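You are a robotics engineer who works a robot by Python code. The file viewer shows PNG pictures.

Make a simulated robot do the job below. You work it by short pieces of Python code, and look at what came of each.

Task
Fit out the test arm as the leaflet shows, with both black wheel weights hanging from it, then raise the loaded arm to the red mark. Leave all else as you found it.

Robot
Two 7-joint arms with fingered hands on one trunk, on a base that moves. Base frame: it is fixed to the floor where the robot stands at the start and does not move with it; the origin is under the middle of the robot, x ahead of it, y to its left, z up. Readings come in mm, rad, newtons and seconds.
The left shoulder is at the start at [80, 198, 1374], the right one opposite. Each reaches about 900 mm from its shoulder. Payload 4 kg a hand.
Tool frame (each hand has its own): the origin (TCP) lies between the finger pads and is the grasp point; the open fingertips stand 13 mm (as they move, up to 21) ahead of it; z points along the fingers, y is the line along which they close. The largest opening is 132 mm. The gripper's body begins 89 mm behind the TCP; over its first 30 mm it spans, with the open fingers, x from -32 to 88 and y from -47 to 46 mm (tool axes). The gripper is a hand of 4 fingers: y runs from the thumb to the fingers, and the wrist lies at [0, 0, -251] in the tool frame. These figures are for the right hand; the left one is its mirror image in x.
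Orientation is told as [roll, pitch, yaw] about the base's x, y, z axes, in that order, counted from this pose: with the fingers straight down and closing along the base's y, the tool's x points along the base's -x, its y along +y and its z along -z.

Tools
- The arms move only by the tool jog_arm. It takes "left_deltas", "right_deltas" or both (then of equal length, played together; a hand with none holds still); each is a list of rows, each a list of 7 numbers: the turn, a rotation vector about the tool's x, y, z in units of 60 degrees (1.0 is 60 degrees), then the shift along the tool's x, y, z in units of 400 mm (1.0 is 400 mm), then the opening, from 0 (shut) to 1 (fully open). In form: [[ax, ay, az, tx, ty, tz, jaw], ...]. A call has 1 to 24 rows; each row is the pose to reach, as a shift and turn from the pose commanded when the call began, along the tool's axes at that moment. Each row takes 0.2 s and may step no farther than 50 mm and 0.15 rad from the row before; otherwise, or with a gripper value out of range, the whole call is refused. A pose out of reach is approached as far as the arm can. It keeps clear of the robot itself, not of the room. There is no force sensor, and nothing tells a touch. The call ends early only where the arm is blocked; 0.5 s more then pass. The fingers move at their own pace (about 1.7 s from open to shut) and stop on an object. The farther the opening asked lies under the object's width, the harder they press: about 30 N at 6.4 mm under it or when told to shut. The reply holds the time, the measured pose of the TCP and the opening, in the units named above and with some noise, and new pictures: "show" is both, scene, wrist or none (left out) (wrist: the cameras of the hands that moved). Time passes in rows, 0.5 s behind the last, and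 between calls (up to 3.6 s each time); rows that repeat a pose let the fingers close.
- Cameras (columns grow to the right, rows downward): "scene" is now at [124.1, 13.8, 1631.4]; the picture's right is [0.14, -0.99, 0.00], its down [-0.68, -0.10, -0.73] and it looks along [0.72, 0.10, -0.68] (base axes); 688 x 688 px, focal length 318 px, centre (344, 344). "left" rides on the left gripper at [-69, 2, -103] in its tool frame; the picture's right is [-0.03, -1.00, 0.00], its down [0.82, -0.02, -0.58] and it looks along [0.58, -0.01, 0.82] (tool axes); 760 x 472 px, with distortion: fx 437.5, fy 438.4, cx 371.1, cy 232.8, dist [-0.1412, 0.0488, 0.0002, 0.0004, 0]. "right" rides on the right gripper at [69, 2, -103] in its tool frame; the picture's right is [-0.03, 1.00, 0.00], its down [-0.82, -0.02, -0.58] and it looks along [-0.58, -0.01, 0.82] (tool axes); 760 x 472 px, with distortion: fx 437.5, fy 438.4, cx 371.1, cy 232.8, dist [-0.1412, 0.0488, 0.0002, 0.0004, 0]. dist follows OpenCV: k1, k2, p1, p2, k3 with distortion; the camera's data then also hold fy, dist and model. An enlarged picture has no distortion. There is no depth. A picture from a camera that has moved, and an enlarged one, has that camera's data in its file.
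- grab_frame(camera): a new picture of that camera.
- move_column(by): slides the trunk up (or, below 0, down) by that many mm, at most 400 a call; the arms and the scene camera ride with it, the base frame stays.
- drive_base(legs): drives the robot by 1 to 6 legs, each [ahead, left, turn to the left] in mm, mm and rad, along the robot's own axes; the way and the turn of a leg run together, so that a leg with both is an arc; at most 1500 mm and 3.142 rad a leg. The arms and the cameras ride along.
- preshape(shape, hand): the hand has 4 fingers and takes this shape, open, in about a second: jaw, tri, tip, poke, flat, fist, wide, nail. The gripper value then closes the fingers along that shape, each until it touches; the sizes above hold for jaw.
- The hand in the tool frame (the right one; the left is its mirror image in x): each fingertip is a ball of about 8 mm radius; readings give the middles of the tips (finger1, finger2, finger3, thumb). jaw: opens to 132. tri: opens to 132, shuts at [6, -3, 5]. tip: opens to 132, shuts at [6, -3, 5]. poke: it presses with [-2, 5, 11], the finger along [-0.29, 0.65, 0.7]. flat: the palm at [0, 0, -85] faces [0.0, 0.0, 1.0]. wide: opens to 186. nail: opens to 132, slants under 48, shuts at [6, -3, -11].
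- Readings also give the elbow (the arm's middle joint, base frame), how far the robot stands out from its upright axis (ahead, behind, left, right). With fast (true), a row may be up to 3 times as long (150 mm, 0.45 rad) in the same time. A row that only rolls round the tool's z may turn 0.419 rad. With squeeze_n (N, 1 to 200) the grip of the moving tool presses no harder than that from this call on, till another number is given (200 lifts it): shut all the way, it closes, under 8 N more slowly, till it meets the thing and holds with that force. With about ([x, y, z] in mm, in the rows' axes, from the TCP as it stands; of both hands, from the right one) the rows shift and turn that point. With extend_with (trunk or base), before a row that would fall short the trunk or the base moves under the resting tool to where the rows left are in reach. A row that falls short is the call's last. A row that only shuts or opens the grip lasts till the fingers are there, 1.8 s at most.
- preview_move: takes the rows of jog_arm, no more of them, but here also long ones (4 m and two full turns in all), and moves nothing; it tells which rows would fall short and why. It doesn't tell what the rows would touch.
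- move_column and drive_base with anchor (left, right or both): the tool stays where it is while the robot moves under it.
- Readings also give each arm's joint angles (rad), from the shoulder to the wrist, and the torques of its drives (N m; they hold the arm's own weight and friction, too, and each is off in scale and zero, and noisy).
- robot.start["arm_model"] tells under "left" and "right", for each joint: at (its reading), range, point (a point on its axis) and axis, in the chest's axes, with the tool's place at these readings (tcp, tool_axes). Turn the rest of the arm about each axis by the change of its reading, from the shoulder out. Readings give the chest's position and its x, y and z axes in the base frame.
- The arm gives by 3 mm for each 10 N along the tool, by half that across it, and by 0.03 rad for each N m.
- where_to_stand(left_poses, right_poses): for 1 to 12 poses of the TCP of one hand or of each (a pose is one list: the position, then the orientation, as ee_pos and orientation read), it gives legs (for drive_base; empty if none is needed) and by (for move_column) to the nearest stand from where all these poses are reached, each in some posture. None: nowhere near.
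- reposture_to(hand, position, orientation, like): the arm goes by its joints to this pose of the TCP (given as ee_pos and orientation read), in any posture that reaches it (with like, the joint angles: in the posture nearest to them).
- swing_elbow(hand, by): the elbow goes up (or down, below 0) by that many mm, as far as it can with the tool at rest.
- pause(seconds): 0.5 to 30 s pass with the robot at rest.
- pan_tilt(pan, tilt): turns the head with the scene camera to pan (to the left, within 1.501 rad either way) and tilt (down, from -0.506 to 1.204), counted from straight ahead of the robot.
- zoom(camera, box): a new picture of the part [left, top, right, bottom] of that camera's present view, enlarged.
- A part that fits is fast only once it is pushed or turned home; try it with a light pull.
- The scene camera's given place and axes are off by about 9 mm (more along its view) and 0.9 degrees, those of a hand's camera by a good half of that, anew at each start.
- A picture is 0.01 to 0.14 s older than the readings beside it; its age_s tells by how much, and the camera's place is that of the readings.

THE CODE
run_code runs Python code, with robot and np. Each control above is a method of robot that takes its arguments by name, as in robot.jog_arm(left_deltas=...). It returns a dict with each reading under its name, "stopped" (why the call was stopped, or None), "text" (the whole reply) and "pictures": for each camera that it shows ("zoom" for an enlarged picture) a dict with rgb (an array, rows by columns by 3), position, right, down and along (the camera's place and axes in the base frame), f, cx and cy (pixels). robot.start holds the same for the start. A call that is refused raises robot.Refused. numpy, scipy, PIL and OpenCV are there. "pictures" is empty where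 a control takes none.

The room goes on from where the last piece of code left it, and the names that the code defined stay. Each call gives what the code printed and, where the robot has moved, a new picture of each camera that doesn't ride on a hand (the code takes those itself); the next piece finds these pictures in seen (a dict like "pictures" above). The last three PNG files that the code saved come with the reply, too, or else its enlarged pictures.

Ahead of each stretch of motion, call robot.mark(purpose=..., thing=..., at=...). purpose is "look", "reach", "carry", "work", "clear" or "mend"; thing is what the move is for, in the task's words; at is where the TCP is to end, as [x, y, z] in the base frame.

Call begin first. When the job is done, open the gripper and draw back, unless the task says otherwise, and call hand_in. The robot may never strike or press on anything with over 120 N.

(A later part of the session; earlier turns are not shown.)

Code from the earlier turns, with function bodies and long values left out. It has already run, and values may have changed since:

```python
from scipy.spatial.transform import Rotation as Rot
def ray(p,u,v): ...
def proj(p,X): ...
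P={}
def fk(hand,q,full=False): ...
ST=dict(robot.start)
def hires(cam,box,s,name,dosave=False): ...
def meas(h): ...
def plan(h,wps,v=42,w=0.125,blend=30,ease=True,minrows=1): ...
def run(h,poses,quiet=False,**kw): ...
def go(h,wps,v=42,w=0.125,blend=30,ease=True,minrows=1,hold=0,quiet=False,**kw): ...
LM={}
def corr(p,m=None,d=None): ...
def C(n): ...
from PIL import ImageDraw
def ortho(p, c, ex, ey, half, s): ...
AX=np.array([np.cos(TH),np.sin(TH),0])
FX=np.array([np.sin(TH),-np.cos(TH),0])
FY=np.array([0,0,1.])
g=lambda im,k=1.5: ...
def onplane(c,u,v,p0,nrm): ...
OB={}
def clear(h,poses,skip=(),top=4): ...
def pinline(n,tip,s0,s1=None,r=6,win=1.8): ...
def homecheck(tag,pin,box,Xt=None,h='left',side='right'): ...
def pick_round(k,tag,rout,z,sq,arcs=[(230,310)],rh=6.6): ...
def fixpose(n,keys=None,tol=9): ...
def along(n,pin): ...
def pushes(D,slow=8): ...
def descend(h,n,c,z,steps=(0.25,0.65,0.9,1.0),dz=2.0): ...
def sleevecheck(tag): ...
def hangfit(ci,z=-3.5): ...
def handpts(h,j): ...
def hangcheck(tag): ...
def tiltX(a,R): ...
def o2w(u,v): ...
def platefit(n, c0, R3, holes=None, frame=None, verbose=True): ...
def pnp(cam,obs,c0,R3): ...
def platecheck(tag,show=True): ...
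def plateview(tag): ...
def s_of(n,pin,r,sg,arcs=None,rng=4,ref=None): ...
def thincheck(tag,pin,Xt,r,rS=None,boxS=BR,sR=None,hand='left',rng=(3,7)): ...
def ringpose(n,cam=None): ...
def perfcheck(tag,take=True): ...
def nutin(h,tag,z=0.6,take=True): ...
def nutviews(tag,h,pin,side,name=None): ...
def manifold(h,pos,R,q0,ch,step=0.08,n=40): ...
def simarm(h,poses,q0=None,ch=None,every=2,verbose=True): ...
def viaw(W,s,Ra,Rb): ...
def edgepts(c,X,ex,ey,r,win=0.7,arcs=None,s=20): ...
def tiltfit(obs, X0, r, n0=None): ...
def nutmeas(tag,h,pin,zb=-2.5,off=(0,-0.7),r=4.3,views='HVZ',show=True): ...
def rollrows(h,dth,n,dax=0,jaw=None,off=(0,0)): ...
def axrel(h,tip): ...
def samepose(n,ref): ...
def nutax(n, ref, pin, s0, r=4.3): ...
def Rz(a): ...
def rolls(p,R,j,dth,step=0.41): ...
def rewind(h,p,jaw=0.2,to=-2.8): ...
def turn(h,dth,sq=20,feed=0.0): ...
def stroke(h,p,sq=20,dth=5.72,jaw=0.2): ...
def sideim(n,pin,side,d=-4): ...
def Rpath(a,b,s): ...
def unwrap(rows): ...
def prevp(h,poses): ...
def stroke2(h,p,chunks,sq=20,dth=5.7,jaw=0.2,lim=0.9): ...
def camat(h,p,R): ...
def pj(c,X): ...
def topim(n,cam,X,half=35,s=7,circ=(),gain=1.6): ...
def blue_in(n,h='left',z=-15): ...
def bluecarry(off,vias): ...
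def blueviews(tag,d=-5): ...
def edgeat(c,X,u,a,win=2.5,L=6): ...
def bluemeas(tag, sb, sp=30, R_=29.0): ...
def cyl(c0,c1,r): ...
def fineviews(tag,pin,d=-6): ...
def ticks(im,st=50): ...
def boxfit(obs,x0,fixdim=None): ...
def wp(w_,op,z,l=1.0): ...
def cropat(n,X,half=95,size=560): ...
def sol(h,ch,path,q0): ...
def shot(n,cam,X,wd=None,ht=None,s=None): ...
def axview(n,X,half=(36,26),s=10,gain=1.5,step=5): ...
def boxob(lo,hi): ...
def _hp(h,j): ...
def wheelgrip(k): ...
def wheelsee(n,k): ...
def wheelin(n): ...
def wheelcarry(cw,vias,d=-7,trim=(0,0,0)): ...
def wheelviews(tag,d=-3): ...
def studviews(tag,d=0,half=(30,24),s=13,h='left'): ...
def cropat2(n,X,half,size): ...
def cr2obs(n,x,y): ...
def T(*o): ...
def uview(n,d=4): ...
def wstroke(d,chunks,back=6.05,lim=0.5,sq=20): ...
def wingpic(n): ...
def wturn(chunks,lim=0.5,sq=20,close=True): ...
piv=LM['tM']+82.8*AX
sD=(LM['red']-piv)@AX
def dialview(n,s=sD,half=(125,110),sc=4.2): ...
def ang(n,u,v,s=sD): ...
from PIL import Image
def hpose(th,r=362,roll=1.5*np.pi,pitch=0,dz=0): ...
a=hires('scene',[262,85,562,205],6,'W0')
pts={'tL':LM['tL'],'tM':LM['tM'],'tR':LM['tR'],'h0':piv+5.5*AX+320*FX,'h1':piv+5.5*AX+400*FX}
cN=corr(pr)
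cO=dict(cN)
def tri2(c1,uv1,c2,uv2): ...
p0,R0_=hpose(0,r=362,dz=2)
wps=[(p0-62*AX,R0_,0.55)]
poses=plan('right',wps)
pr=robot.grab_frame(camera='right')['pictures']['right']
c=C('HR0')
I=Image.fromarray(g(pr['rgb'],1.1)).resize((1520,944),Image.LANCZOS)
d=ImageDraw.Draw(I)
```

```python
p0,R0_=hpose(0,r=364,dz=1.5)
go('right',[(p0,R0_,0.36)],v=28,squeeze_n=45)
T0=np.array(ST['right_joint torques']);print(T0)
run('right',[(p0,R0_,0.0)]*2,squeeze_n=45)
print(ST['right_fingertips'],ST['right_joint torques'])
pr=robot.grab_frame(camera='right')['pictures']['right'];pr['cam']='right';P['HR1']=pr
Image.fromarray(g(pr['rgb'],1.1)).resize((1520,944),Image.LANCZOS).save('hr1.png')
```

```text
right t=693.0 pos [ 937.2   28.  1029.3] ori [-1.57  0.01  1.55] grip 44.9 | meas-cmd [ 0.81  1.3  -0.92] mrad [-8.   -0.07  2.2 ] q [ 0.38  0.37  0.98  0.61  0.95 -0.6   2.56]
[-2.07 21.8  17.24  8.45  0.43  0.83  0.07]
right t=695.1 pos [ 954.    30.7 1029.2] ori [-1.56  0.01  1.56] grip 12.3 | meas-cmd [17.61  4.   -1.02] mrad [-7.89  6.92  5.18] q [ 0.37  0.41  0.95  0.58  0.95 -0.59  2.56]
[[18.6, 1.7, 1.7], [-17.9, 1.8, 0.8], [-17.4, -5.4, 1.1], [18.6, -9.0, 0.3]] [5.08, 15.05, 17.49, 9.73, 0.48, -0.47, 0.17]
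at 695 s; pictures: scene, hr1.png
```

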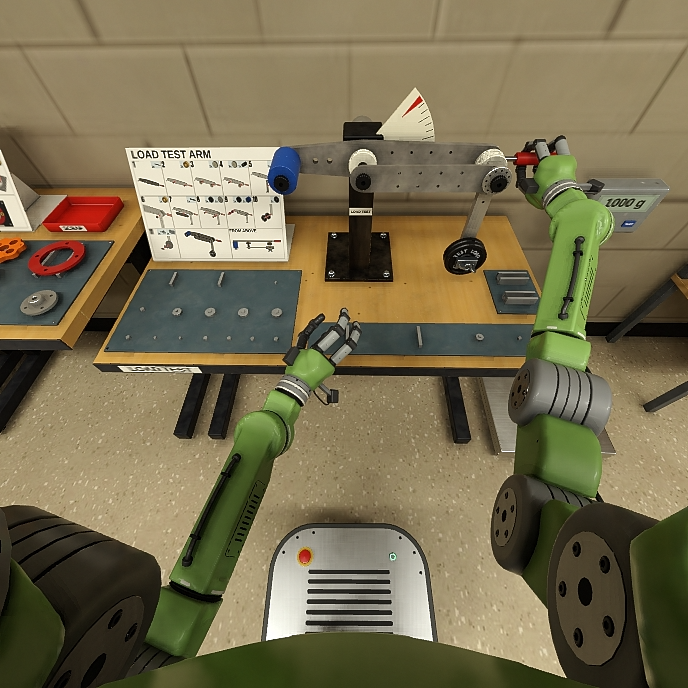

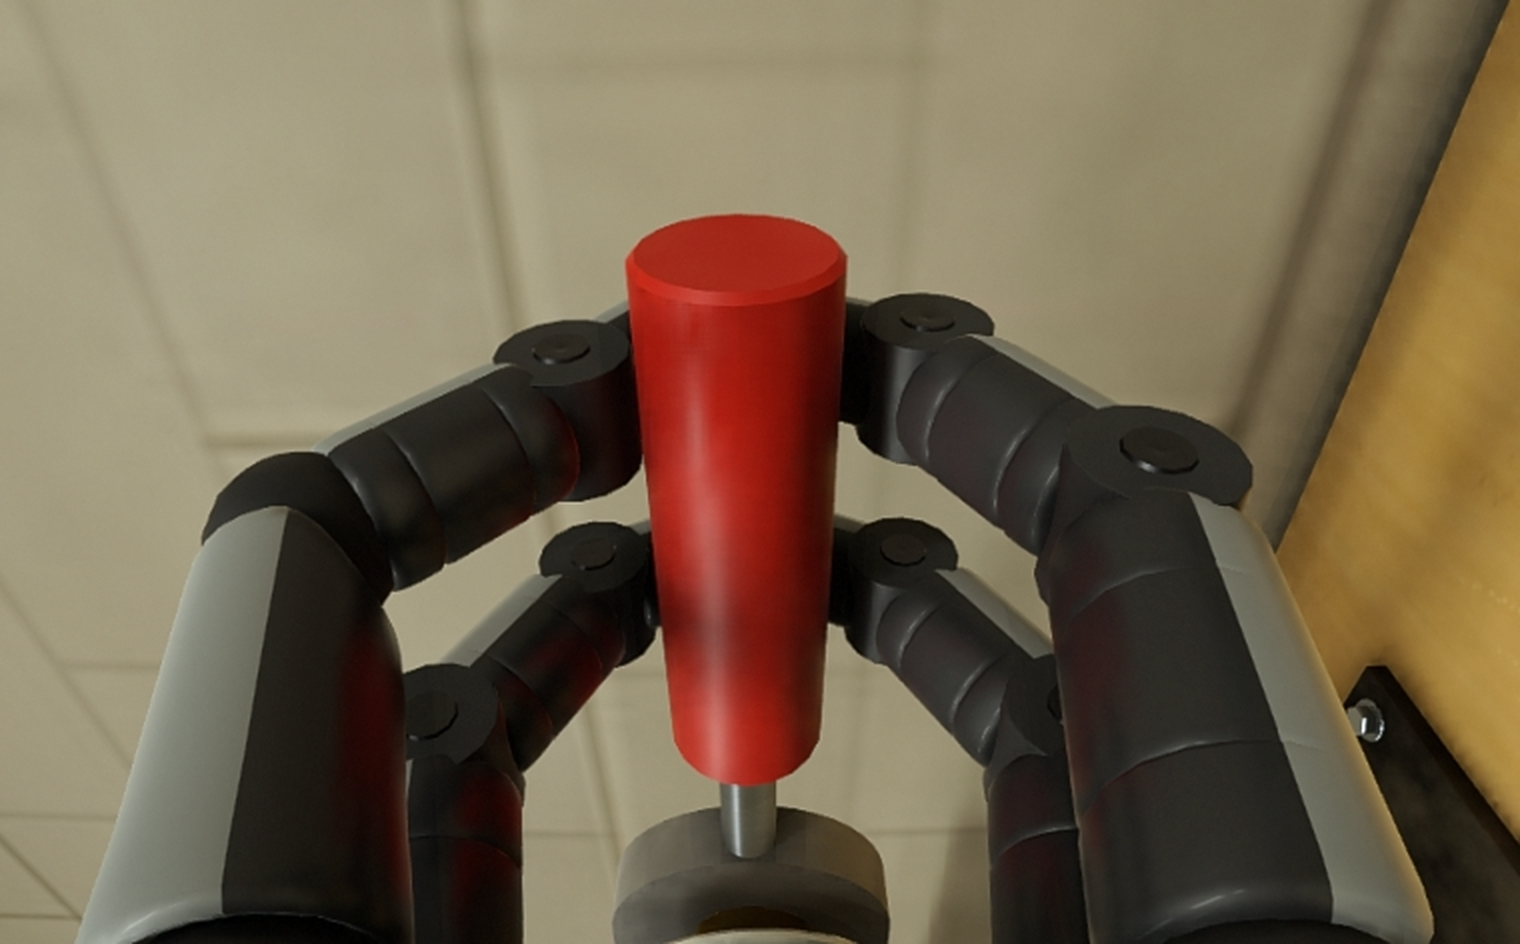

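```python
print(ST['robot x, y, heading'],ST['chest position'],np.round(ST['chest axes'],4))
def jac(h,q):
    t0,R0q=fk(h,q);J=np.zeros((6,7))
    for i in range(7):
        qq=np.array(q,float);qq[i]+=1e-4;t,Rr=fk(h,qq)
        J[:3,i]=(t-t0)/1e-4/1000;J[3:,i]=Rot.from_matrix(Rr@R0q.T).as_rotvec()/1e-4
    return J
q=np.array(ST['right_joint angles']);J=jac('right',q)
dT=np.array(ST['right_joint torques'])-T0
F=np.linalg.lstsq(J[:3].T,dT,rcond=None)[0];print('force of hand on the handle',F,'resid',dT-J[:3].T@F)
print(J[:3].round(3))
c=C('HR1');p,R=meas('right')
# handle end face in hand picture: centre (736,252)/2, width 221/2 px
o,dv=ray(c,736/2,255/2);print(o,dv)
o,d1=ray(c,626/2,262/2);o,d2=ray(c,847/2,260/2);a_=np.arccos(d1@d2);dist=12/np.sin(a_/2);X=o+dist*(d1+d2)/np.linalg.norm(d1+d2)
print('end',X,'in tool',R.T@(X-p),'rel piv',(X-piv)@AX,(X-piv)@FX,(X-piv)@FY)
```

```text
[112.1, 423.4, -0.0] [121.9, 422.3, 1109.8] [[ 1.    0.   -0.01]
 [-0.    1.    0.  ]
 [ 0.01 -0.    1.  ]]
force of hand on the handle [-47.28   2.91  -4.62] resid [ 0.06  0.1  -0.16  0.12  0.2  -0.24  0.1 ]
[[-0.2   0.07 -0.08 -0.07  0.   -0.   -0.  ]
 [-0.75 -0.03  0.03  0.03  0.09 -0.12 -0.  ]
 [-0.    0.77  0.7   0.53  0.08  0.18  0.  ]]
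[ 846.28  -41.09 1028.72] [0.93 0.36 0.02]
end [ 936.89   -5.43 1030.18] in tool [ 36.35  -0.58 -16.65] rel piv 8.083825969118992 396.111865982229 -0.03995654022969575
at 695 s; pictures: none, as the robot has not moved
```

```python
def force():
    q=np.array(ST['right_joint angles']);J=jac('right',q);dT=np.array(ST['right_joint torques'])-T0
    F=np.linalg.lstsq(J[:3].T,dT,rcond=None)[0];return F.round(1)
robot.mark(purpose='work',thing='test arm (raise it by its red handle)',at=[float(x) for x in hpose(np.radians(44),r=364,dz=20)[0].round()])
ps=[(*hpose(0,r=364,dz=10),0.0),(*hpose(0,r=364,dz=19),0.0),(*hpose(np.radians(0.6),r=364,dz=20.5),0.0),(*hpose(np.radians(1.3),r=364,dz=20.5),0.0),(*hpose(np.radians(2),r=364,dz=20.5),0.0)]
run('right',ps)
print(ST['right_fingertips'],ST['right_joint torques'],force(),ST['chest position'])
pr=robot.grab_frame(camera='right')['pictures']['right'];pr['cam']='right';P['HR2']=pr
Image.fromarray(g(pr['rgb'],1.1)).save('hr2.png')
a=hires('scene',[262,85,562,205],6,'W1');Image.fromarray(g(a['rgb'],1.1)).save('w1.png')
```

```text
right t=696.5 pos [ 956.5   25.9 1042.4] ori [-1.57  0.04  1.55] grip 0.7 | meas-cmd [ 1.11 -0.68 -0.53] mrad [-2.18 -4.16 -3.65] q [ 0.36  0.47  0.92  0.55  0.93 -0.57  2.53]
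[[18.0, 12.6, 5.8], [-18.1, 10.2, 6.3], [-17.7, -4.1, 5.1], [17.7, -9.2, 4.9]] [-1.7, 25.49, 20.25, 10.49, 1.02, 1.38, 0.05] [ 1.7 -0.8  4.4] [114.6, 423.2, 1109.8]
at 696 s; pictures: scene, hr2.png, w1.png
```

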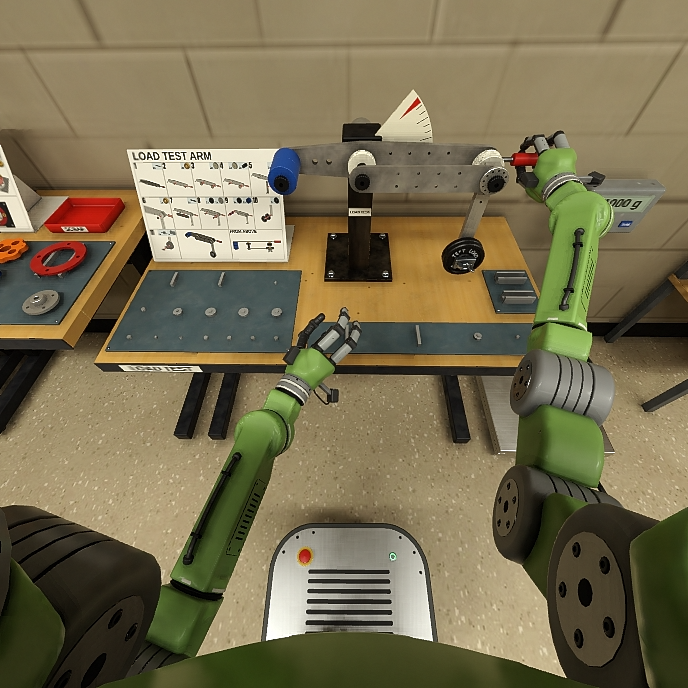

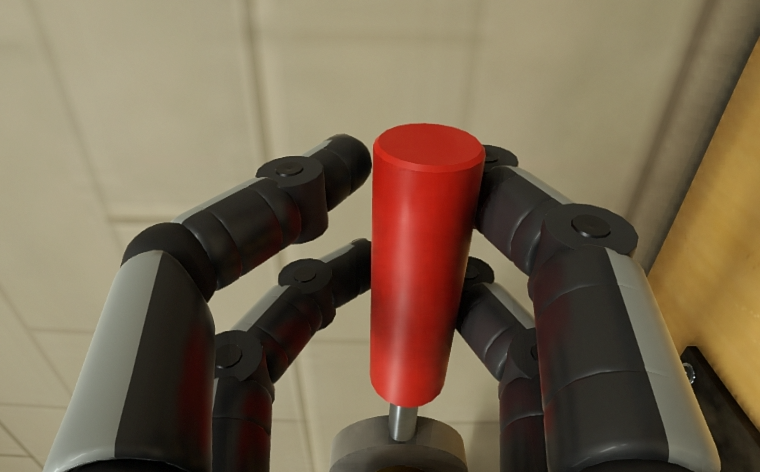

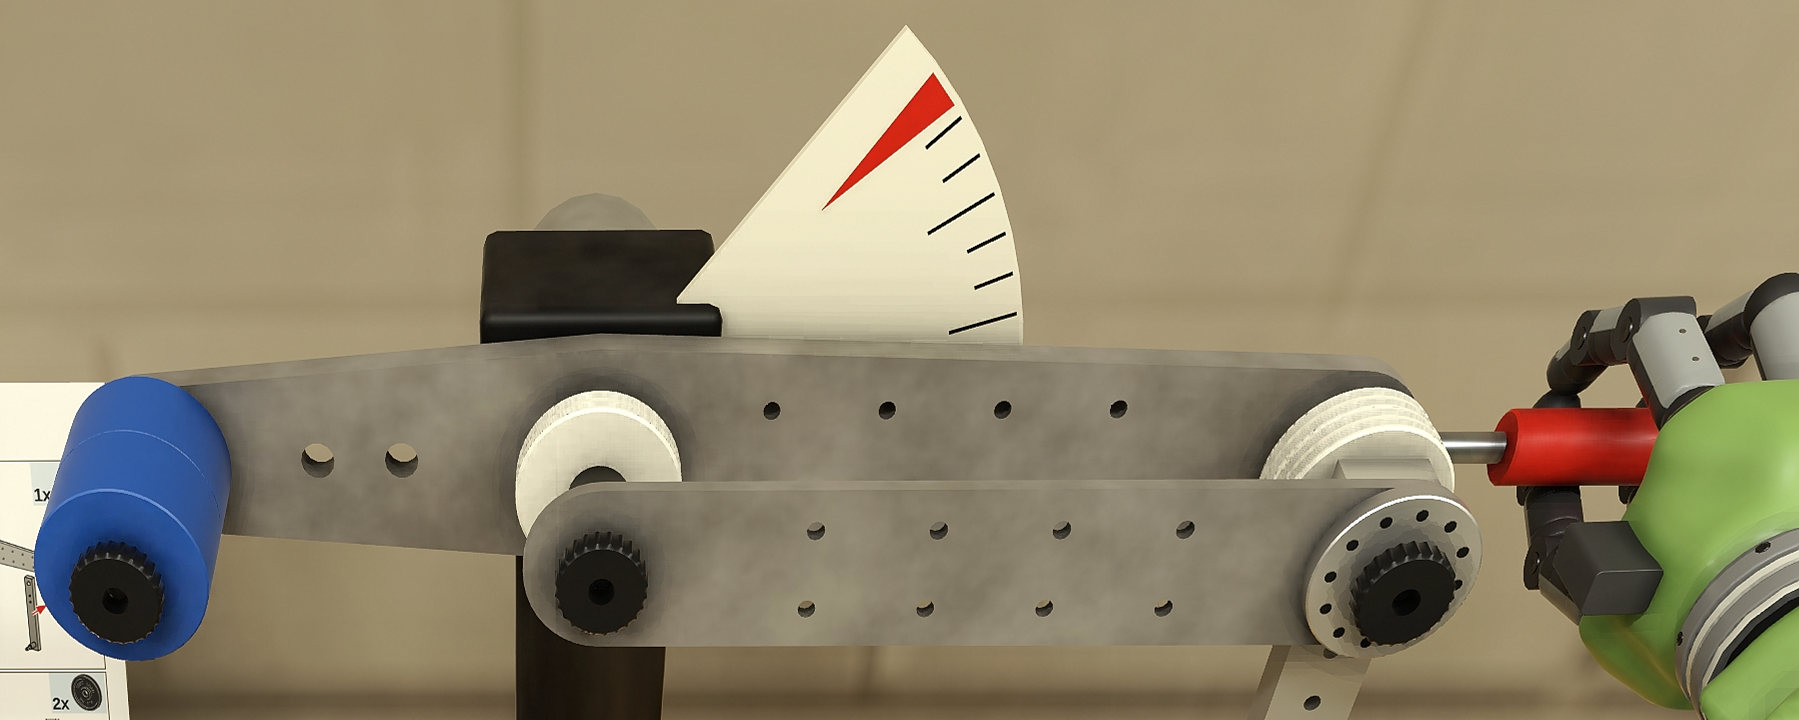

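```python
ps=[(*hpose(np.radians(a_),r=364,dz=20.5),0.0) for a_ in(3,4,5,6,7,8)]
run('right',ps)
print(ST['right_fingertips'],ST['right_joint torques'],force(),ST['chest position'])
pr=robot.grab_frame(camera='right')['pictures']['right'];pr['cam']='right';P['HR3']=pr
Image.fromarray(g(pr['rgb'],1.1)).save('hr3.png')
a=hires('scene',[262,85,562,205],6,'W2');Image.fromarray(g(a['rgb'],1.1)).save('w2.png')
```

```text
right t=698.2 pos [ 958.    28.4 1074.9] ori [-1.57  0.13  1.55] grip 0.5 | meas-cmd [ 2.55 -1.5  -5.98] mrad [ 5.57 -3.27  1.64] q [ 0.36  0.51  0.96  0.53  0.87 -0.62  2.53]
[[18.3, 9.0, 3.0], [-18.0, 9.3, 3.9], [-18.1, -0.4, 2.6], [18.5, -0.2, 0.8]] [-3.86, 38.85, 33.88, 20.83, 2.32, 4.27, 0.02] [-8.2  4.5 22. ] [117.7, 422.4, 1109.9]
at 698 s; pictures: scene, hr3.png, w2.png
```

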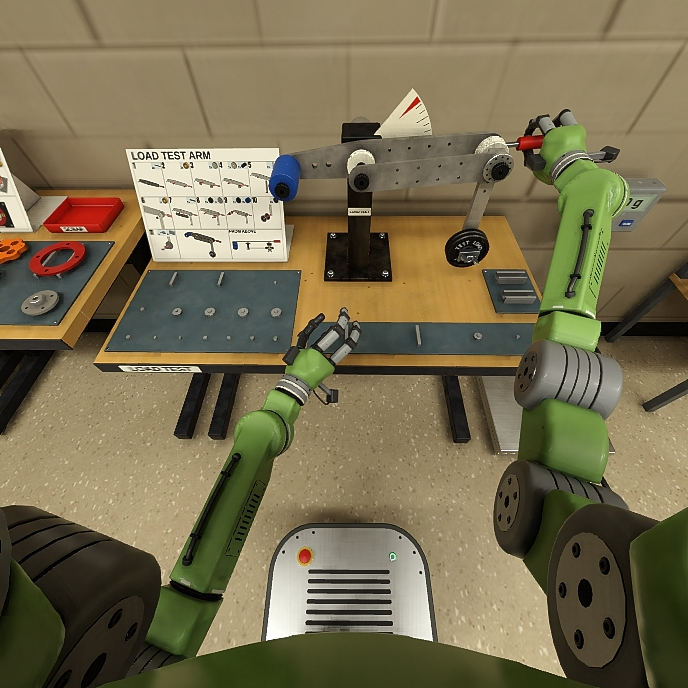

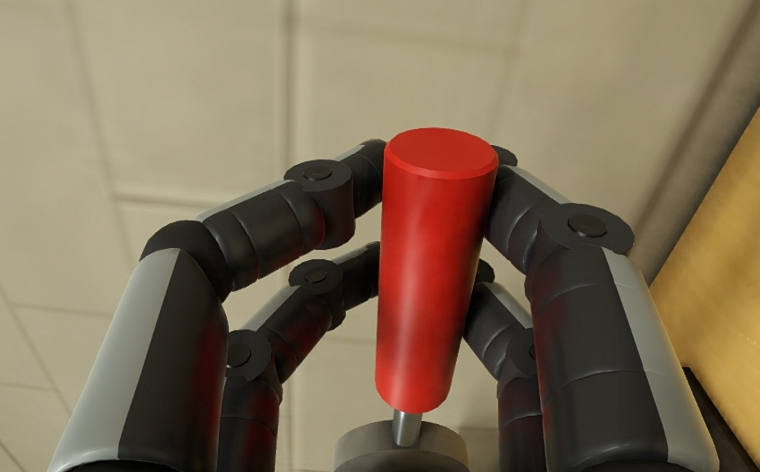

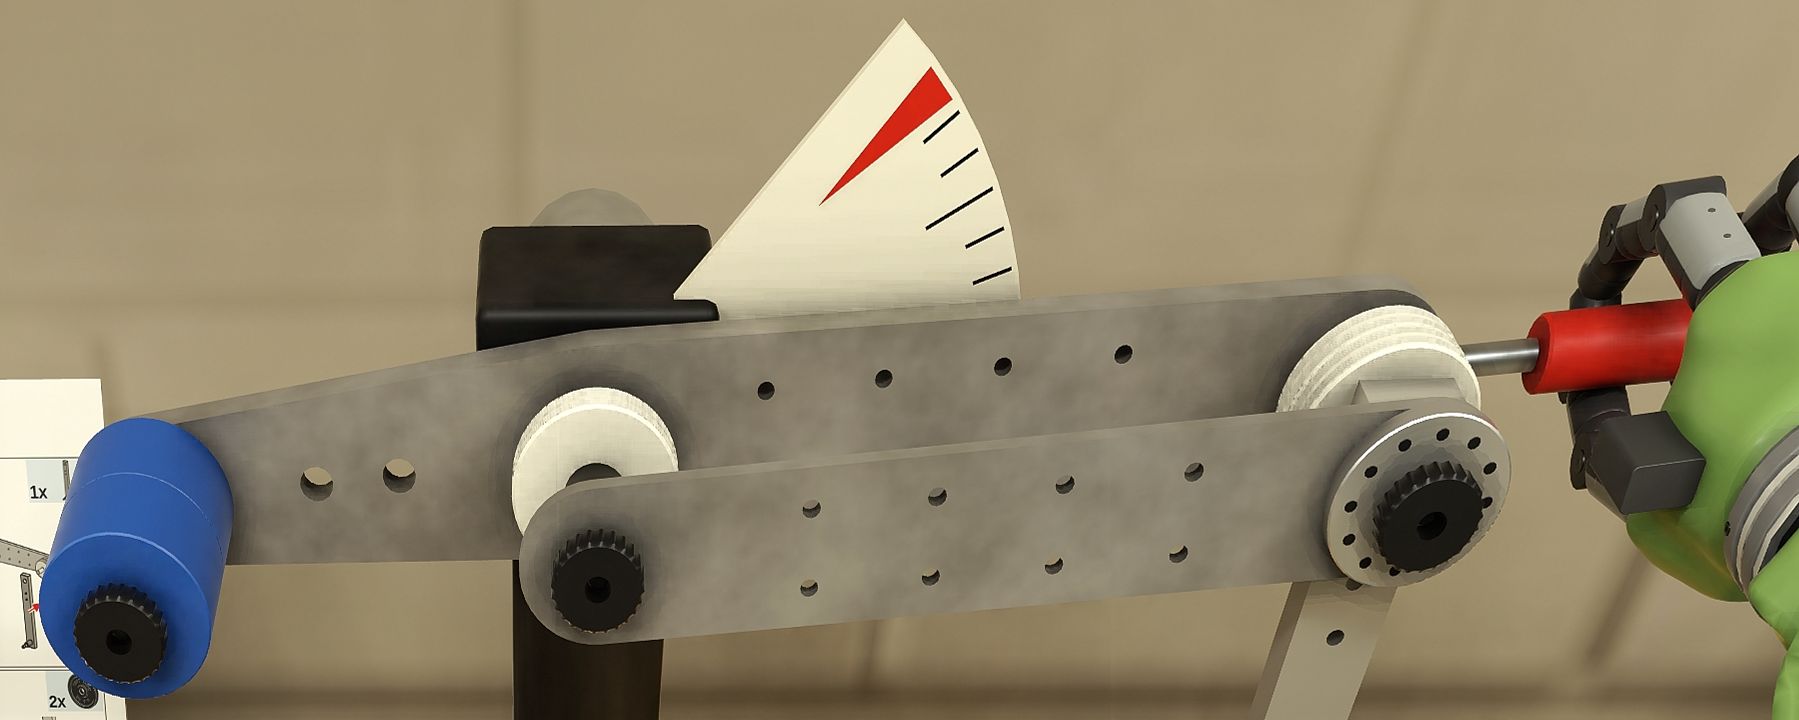

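```python
angs=[9,10.7,12.7,14.9,17.1,19.3,21.5,23.7,25.9,27.9,29.6,30.6,31]
ps=[(*hpose(np.radians(a_),r=364,dz=21.5),0.0) for a_ in angs]
if prevp('right',ps): run('right',ps)
print(ST['right_fingertips'],ST['right_joint torques'],force(),ST['chest position'])
ims=[]
for h in('right','left'):
    pr=robot.grab_frame(camera=h)['pictures'][h];pr['cam']=h;P['H4'+h]=pr;ims.append(g(pr['rgb'],1.1))
Image.fromarray(np.hstack(ims)).save('hr4.png')
a=hires('scene',[262,45,562,225],6,'W3');Image.fromarray(g(a['rgb'],1.1)).save('w3.png')
```

```text
13 rows; every row is in reach
right t=701.2 pos [ 961.4   76.1 1213.9] ori [-1.58  0.54  1.55] grip 0.5 | meas-cmd [ 4.08 -2.22 -3.8 ] mrad [ 2.93 -7.09  6.42] q [ 0.27  0.73  1.05  0.46  0.62 -0.81  2.49]
[[18.3, 9.0, 3.0], [-18.0, 9.3, 3.9], [-18.1, -0.4, 2.6], [18.5, -0.2, 0.8]] [-8.3, 37.72, 28.61, 17.54, 2.51, 3.99, -0.02] [12.1  5.9 21.3] [117.2, 421.9, 1109.9]
at 701 s; pictures: scene, hr4.png, w3.png
```

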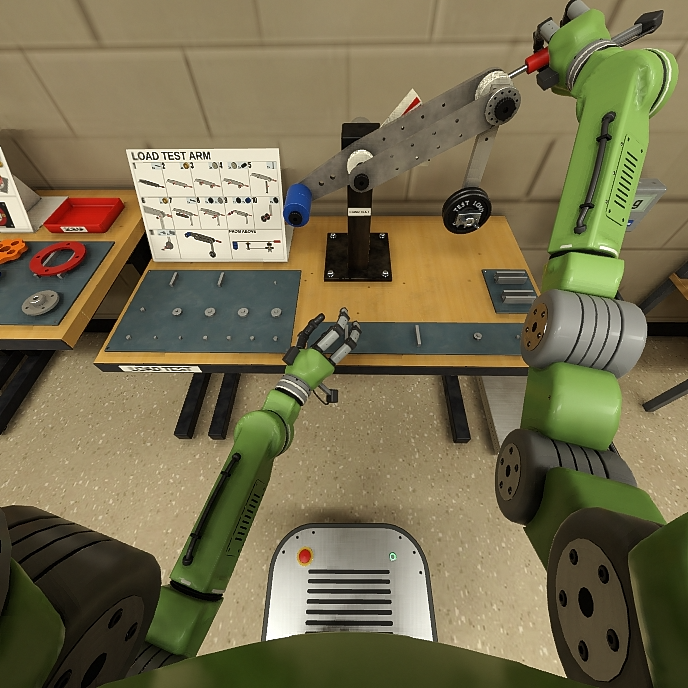

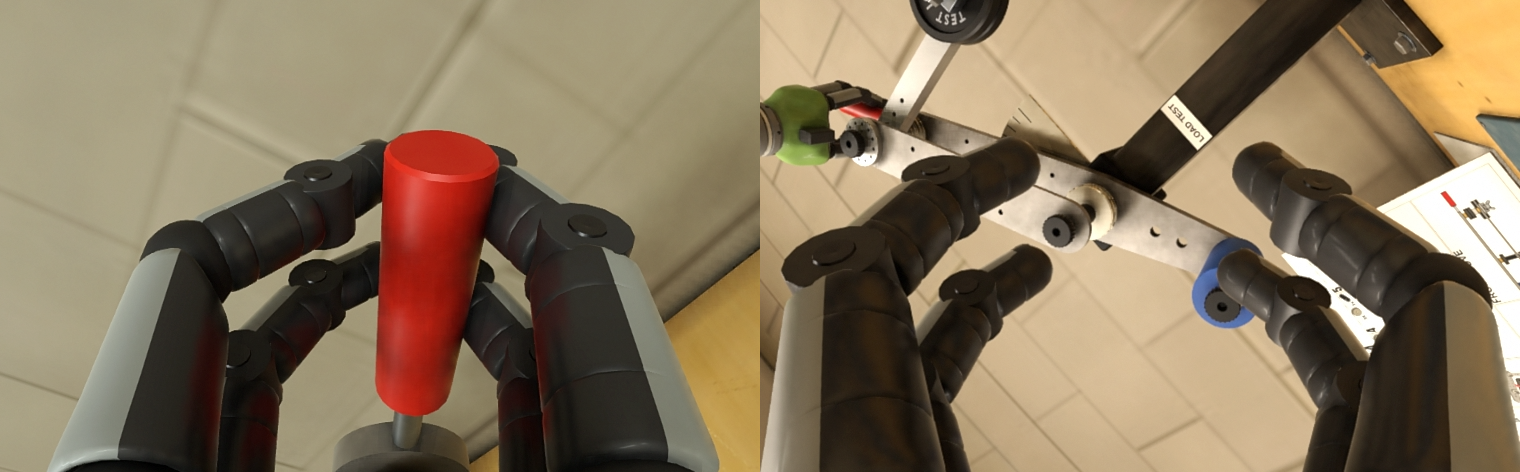

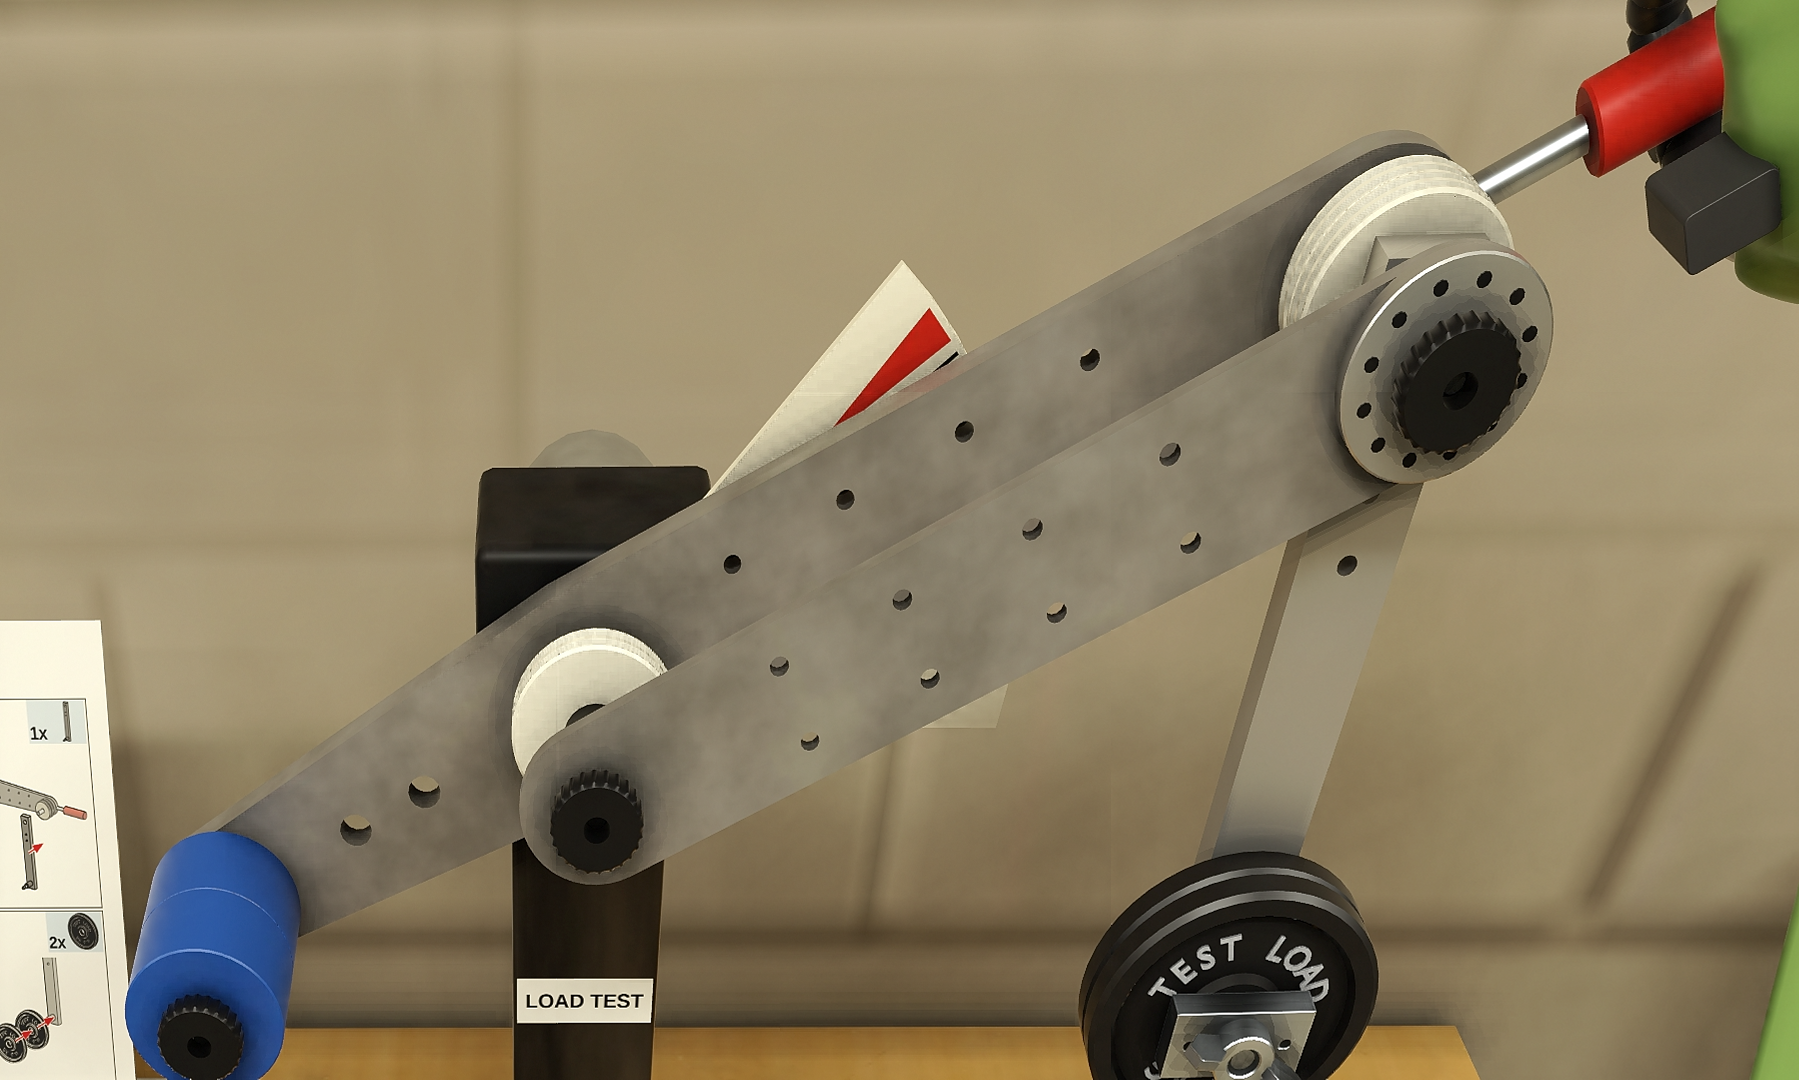

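```python
b=hires('left',[215,75,341,175],6,'DL');c=C('DL')
P0=piv+sD*AX;ctr=P0+95*FX+10*FY;sc=6
im=ortho(c,ctr,FX,FY,(85,60),sc);I=Image.fromarray(g(im,1.3));d=ImageDraw.Draw(I);W,H=I.size
px=lambda a,r:(W/2+(r*np.cos(a)-95)*sc,H/2-(r*np.sin(a)-10)*sc)
for a_ in range(-15,30,5):
    d.line([px(np.radians(a_),155),px(np.radians(a_),170)],fill=(0,0,255));d.text(px(np.radians(a_),172),str(a_),fill=(0,0,255))
I.save('dl.png')
def armang(n,holes):
    c=C(n);Xs=np.array([onplane(c,u,v,piv,AX)-piv for u,v in holes]);y=Xs@FY;x=Xs@FX
    k=np.polyfit(x,y,1)[0]
    each=[np.degrees(np.arctan2(yy,xx)-np.arctan2(16,r_)) for xx,yy,r_ in zip(x,y,(60,100,140,180))]
    print('slope angle %.2f'%np.degrees(np.arctan(k)),'from pivot',np.round(each,2),'radii',np.round(np.sqrt(x**2+y**2-256),1))
armang('W0',[(771.5,413),(886.5,413),(1001.5,412),(1116.5,411.5)])
armang('W2',[(766,391),(883.5,379),(1003,366.5),(1123.5,354)])
armang('W3',[(732.5,564),(845.5,499),(964,431),(1090,359)])
```

```text
slope angle 0.03 from pivot [-0.92 -0.67 -0.41 -0.31] radii [ 59.6  99.7 139.6 179.3]
slope angle 5.26 from pivot [4.4  4.69 4.86 4.95] radii [ 59.5  99.4 139.5 179.3]
slope angle 28.35 from pivot [27.77 27.99 28.1  28.12] radii [ 59.3  99.3 139.1 179.1]
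at 701 s; pictures: dl.png
```

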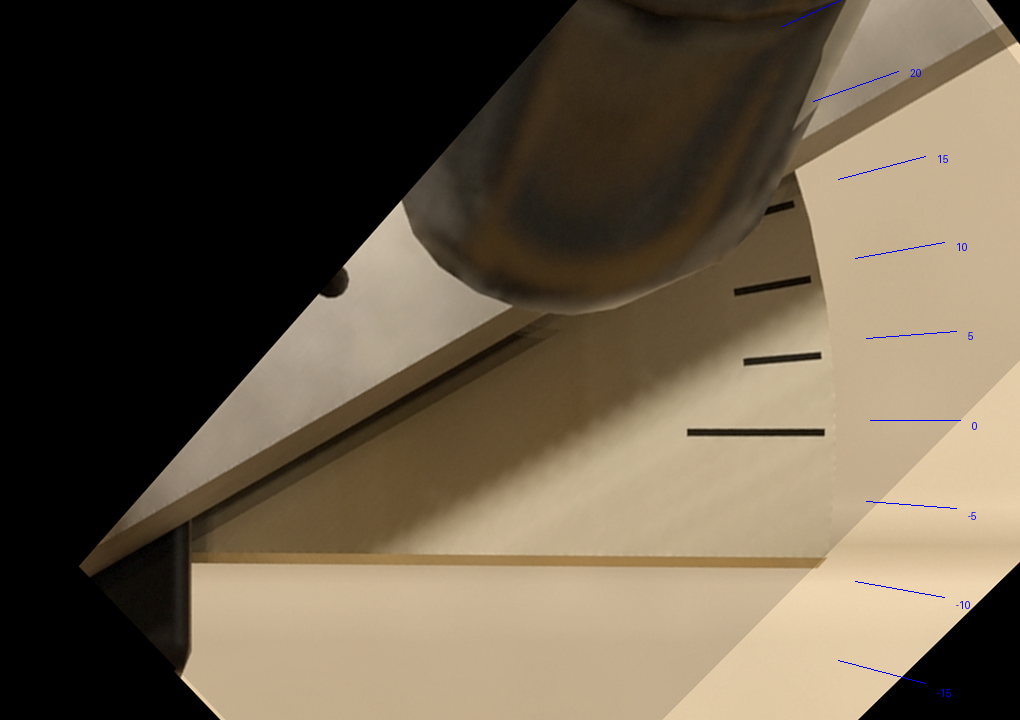

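```python
angs=[32,33.7,35.7,37.8,39.9,41.9,43.6,44.9,45.8,46.4]
ps=[(*hpose(np.radians(a_),r=364,dz=22.5),0.0) for a_ in angs]
if prevp('right',ps): run('right',ps)
print(ST['right_fingertips'],ST['right_joint torques'],force(),ST['chest position'])
ims=[]
for h in('right','left'):
    pr=robot.grab_frame(camera=h)['pictures'][h];pr['cam']=h;P['H5'+h]=pr;ims.append(g(pr['rgb'],1.1))
Image.fromarray(np.hstack(ims)).save('hr5.png')
a=hires('scene',[270,20,550,240],6,'W4');Image.fromarray(g(a['rgb'],1.1)).save('w4.png')
c=C('W4');Rr=Rot.from_rotvec(-np.radians(44)*AX).as_matrix()
print([proj(c,piv+Rr@(r_*FX+16*FY)).round(1) for r_ in(60,100,140,180)])
```

```text
10 rows; every row is in reach
STOPPED: stopped in row 7 (right hand): the arm was blocked; the commanded pose is now the measured one
clock: 704.1
left_ee_pos: [629.3, 442.6, 864.0]
left_orientation: [1.614, 0.869, -2.005]
left_grip_width: 52.6
left_shape: jaw
left_fingertips: [[-18.7, 34.9, 5.4], [18.0, 33.4, 5.1], [17.5, -35.0, 6.2], [-19.2, -33.8, 5.5]]
left_joint angles: [-0.286, -1.168, 1.351, 1.412, 1.676, -0.204, -2.436]
left_joint torques: [-0.34, 2.4, 9.61, 4.25, 0.13, 0.15, 0.02]
left_elbow: [108.3, 645.4, 887.3]
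right_ee_pos: [967.7, 87.8, 1224.6]
right_orientation: [-1.572, 0.68, 1.56]
right_grip_width: 0.5
right_shape: jaw
right_fingertips: [[18.2, 13.8, 5.4], [-18.3, 11.0, 4.6], [-18.5, 2.1, 2.5], [17.6, 8.3, -2.5]]
right_joint angles: [0.244, 0.787, 1.019, 0.442, 0.586, -0.82, 2.386]
right_joint torques: [-11.34, 39.18, 30.18, 18.05, 2.8, 3.96, -0.16]
right_elbow: [458.6, 157.8, 1064.3]
right joints allow a turn about the tool's z of: [0.698, -5.585]
trunk travel left (down, up): [-519.0, 321.0]
robot x, y, heading: [112.8, 421.0, -0.003]
stands out: [873.0, 275.0, 304.0, 414.0]
chest position: [118.2, 419.4, 1109.5]
chest axes: [[1.0, -0.0032, -0.006], [0.0032, 1.0, 0.0041], [0.006, -0.0041, 1.0]]
head pan, tilt: [0.002, 0.949]
stopped in row 7 (right hand): the arm was blocked; the commanded pose is now the measured one
right t=704.1 pos [ 967.7   87.8 1224.6] ori [-1.57  0.68  1.56] grip 0.5 | meas-cmd [0. 0. 0.] mrad [0. 0. 0.] q [ 0.24  0.79  1.02  0.44  0.59 -0.82  2.39]
[[18.2, 13.8, 5.4], [-18.3, 11.0, 4.6], [-18.5, 2.1, 2.5], [17.6, 8.3, -2.5]] [-11.34, 39.18, 30.18, 18.05, 2.8, 3.96, -0.16] [10.4 10.2 22.5] [118.2, 419.4, 1109.5]
[array([637.5, 673.8]), array([734.2, 574.9]), array([838.6, 468.1]), array([951.8, 352.3])]
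at 704 s; pictures: scene, hr5.png, w4.png
```

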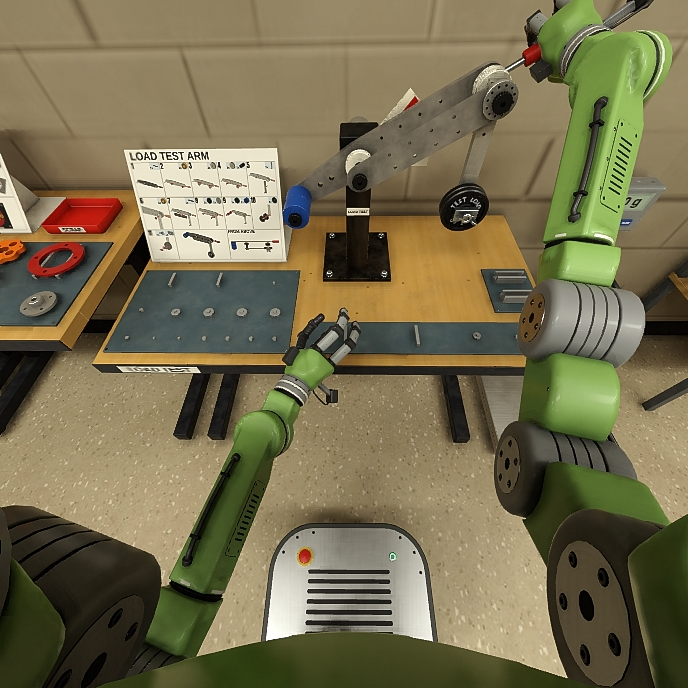

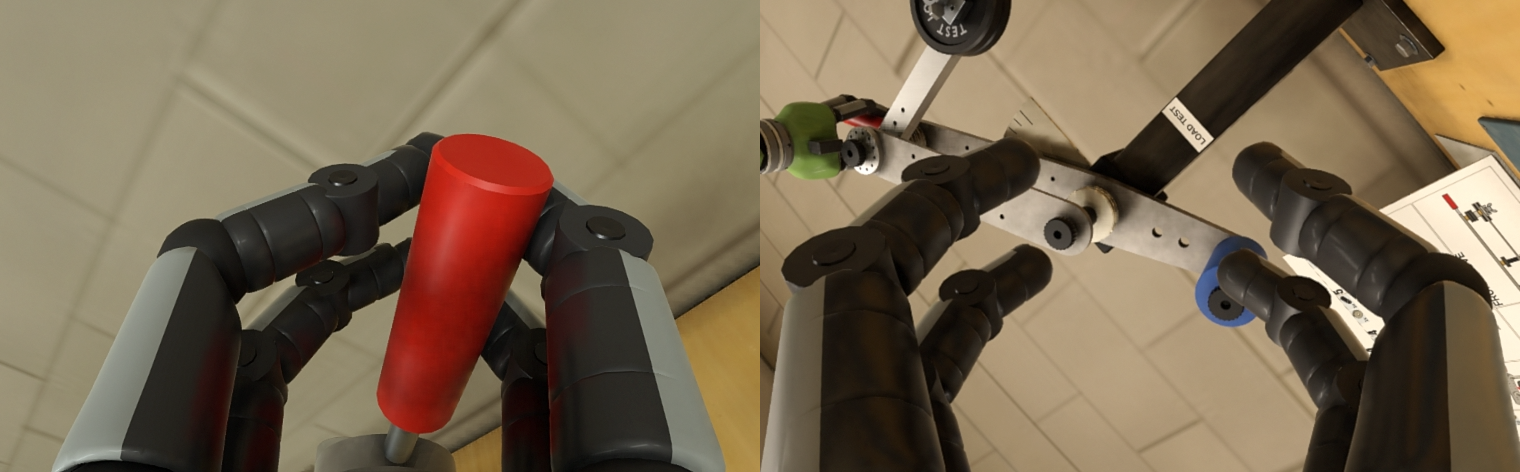

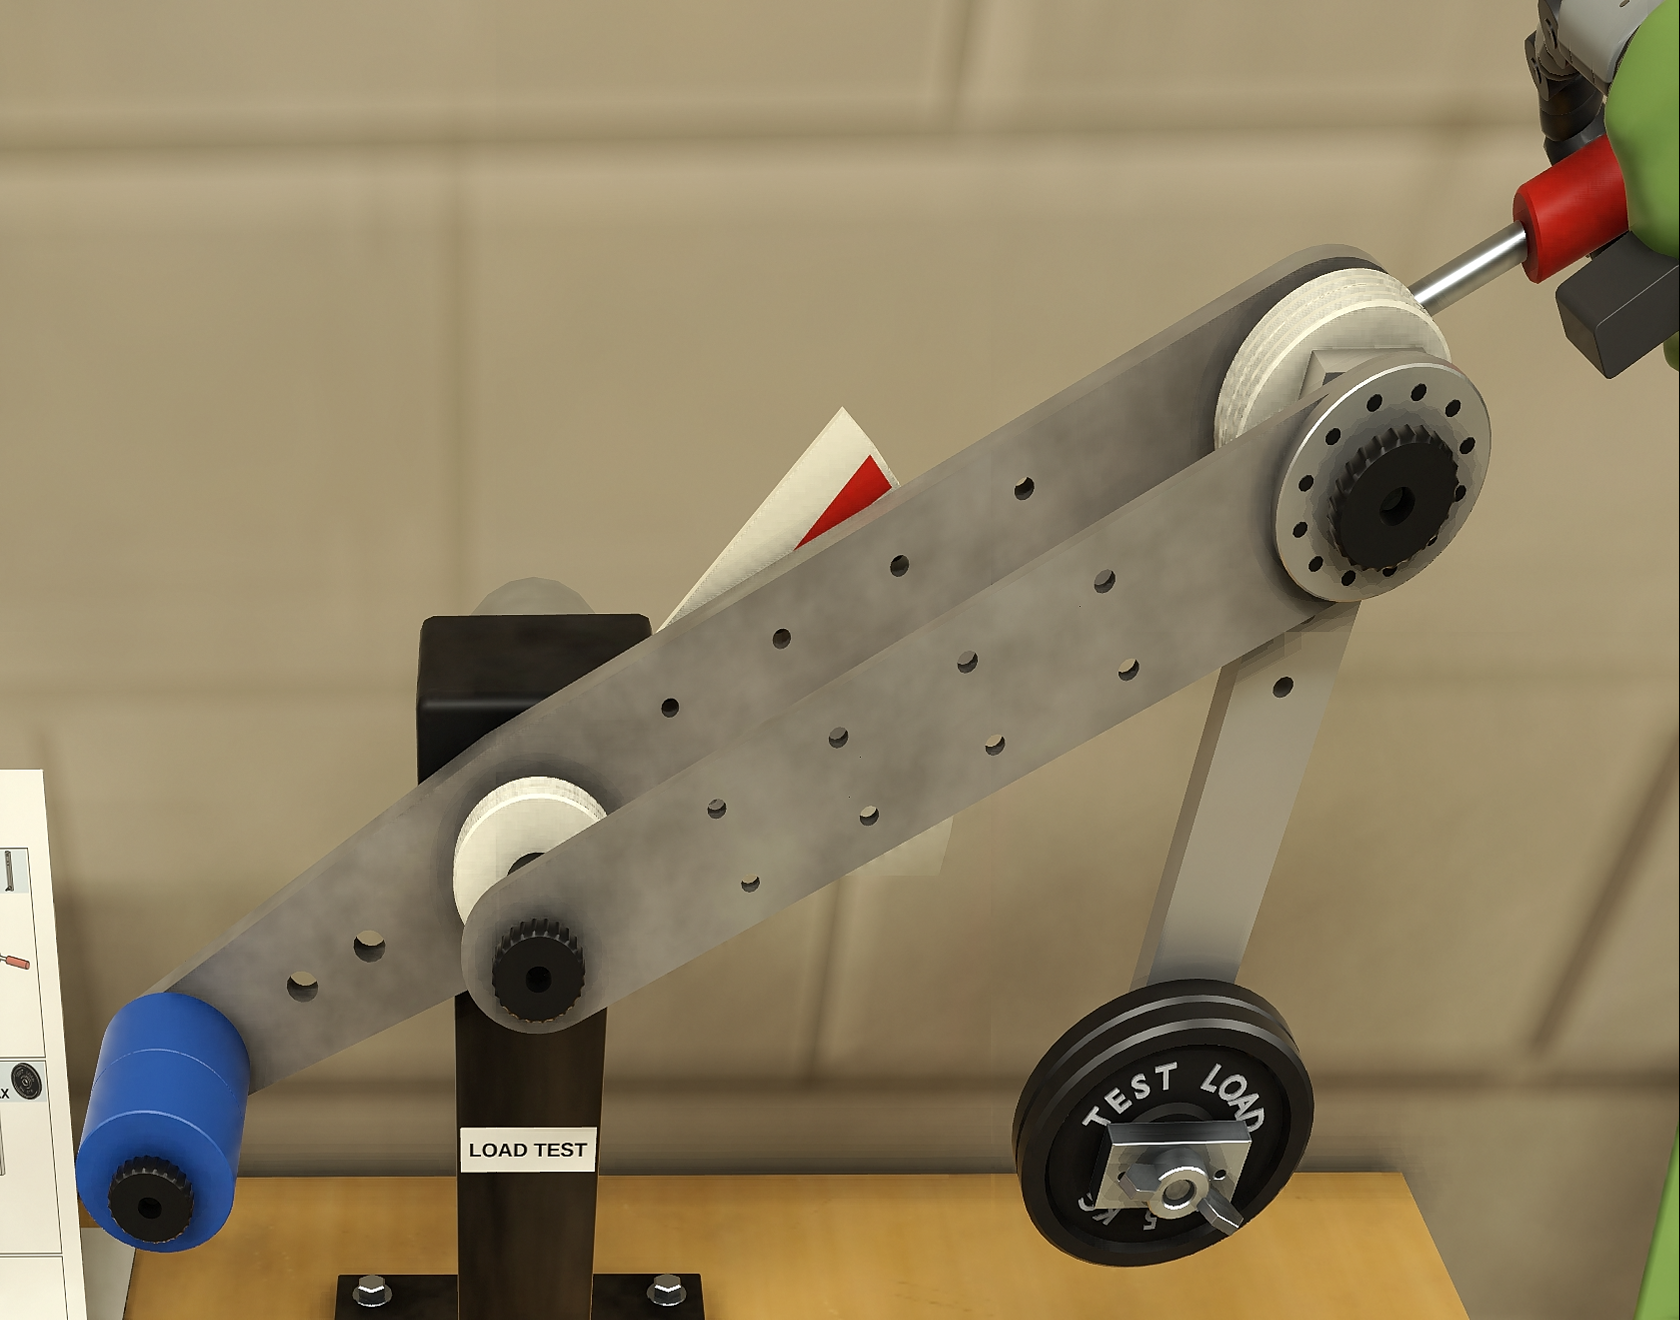

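```python
armang('W4',[(670,707.5),(781.5,638.5),(899.5,565.5),(1024,488.5)])
c=C('W4')
# the arm's upper front edge, in the arm's face plane
for u,v in[(700,622),(900,503),(1200,327)]:
    X=onplane(c,u,v,piv,AX)-piv;print('edge',round(X@FX,1),round(X@FY,1),'r %.0f angle %.1f'%(np.hypot(X@FX,X@FY),np.degrees(np.arctan2(X@FY,X@FX))))
b=hires('left',[300,110,552,345],3,'ST1');Image.fromarray(g(b['rgb'],1.4)).save('st1.png')
b=hires('left',[300,130,426,260],6,'ST2');Image.fromarray(g(b['rgb'],1.6)).save('st2.png')
b=hires('scene',[325,95,440,175],12,'ST3');Image.fromarray(g(b['rgb'],1.4)).save('st3.png')
Rr=Rot.from_rotvec(-np.radians(30)*AX).as_matrix()
E=np.array([piv+s*AX+Rr@(-160*FX+30*(np.cos(a_)*FX+np.sin(a_)*FY)) for s in(-80,-40,0,12) for a_ in np.linspace(0,6.28,24)])
print('left end to leaflet',OB['leaflet'](E).min(),'to table',OB['table'](E).min(), 'to left hand', np.linalg.norm(E-meas('left')[0],axis=1).min())
print(OB['leaflet'].__closure__[0].cell_contents,OB['leaflet'].__closure__[1].cell_contents)
```

```text
slope angle 30.06 from pivot [29.72 29.81 29.87 29.91] radii [ 59.1  99.1 139.  178.9]
edge 51.2 68.0 r 85 angle 53.0
edge 109.9 99.6 r 148 angle 42.2
edge 188.9 141.6 r 236 angle 36.9
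left end to leaflet 156.38818252013 to table 213.0528882719293 to left hand 247.12118345350405
Traceback (most recent call last):
  File "code230", line 12, in <module>
    print(OB['leaflet'].__closure__[0].cell_contents,OB['leaflet'].__closure__[1].cell_contents)
          ~~~~~~~~~~~~~~~~~~~~~~~~~^^^
TypeError: 'NoneType' object is not subscriptable
at 704 s; pictures: st1.png, st2.png, st3.png
```

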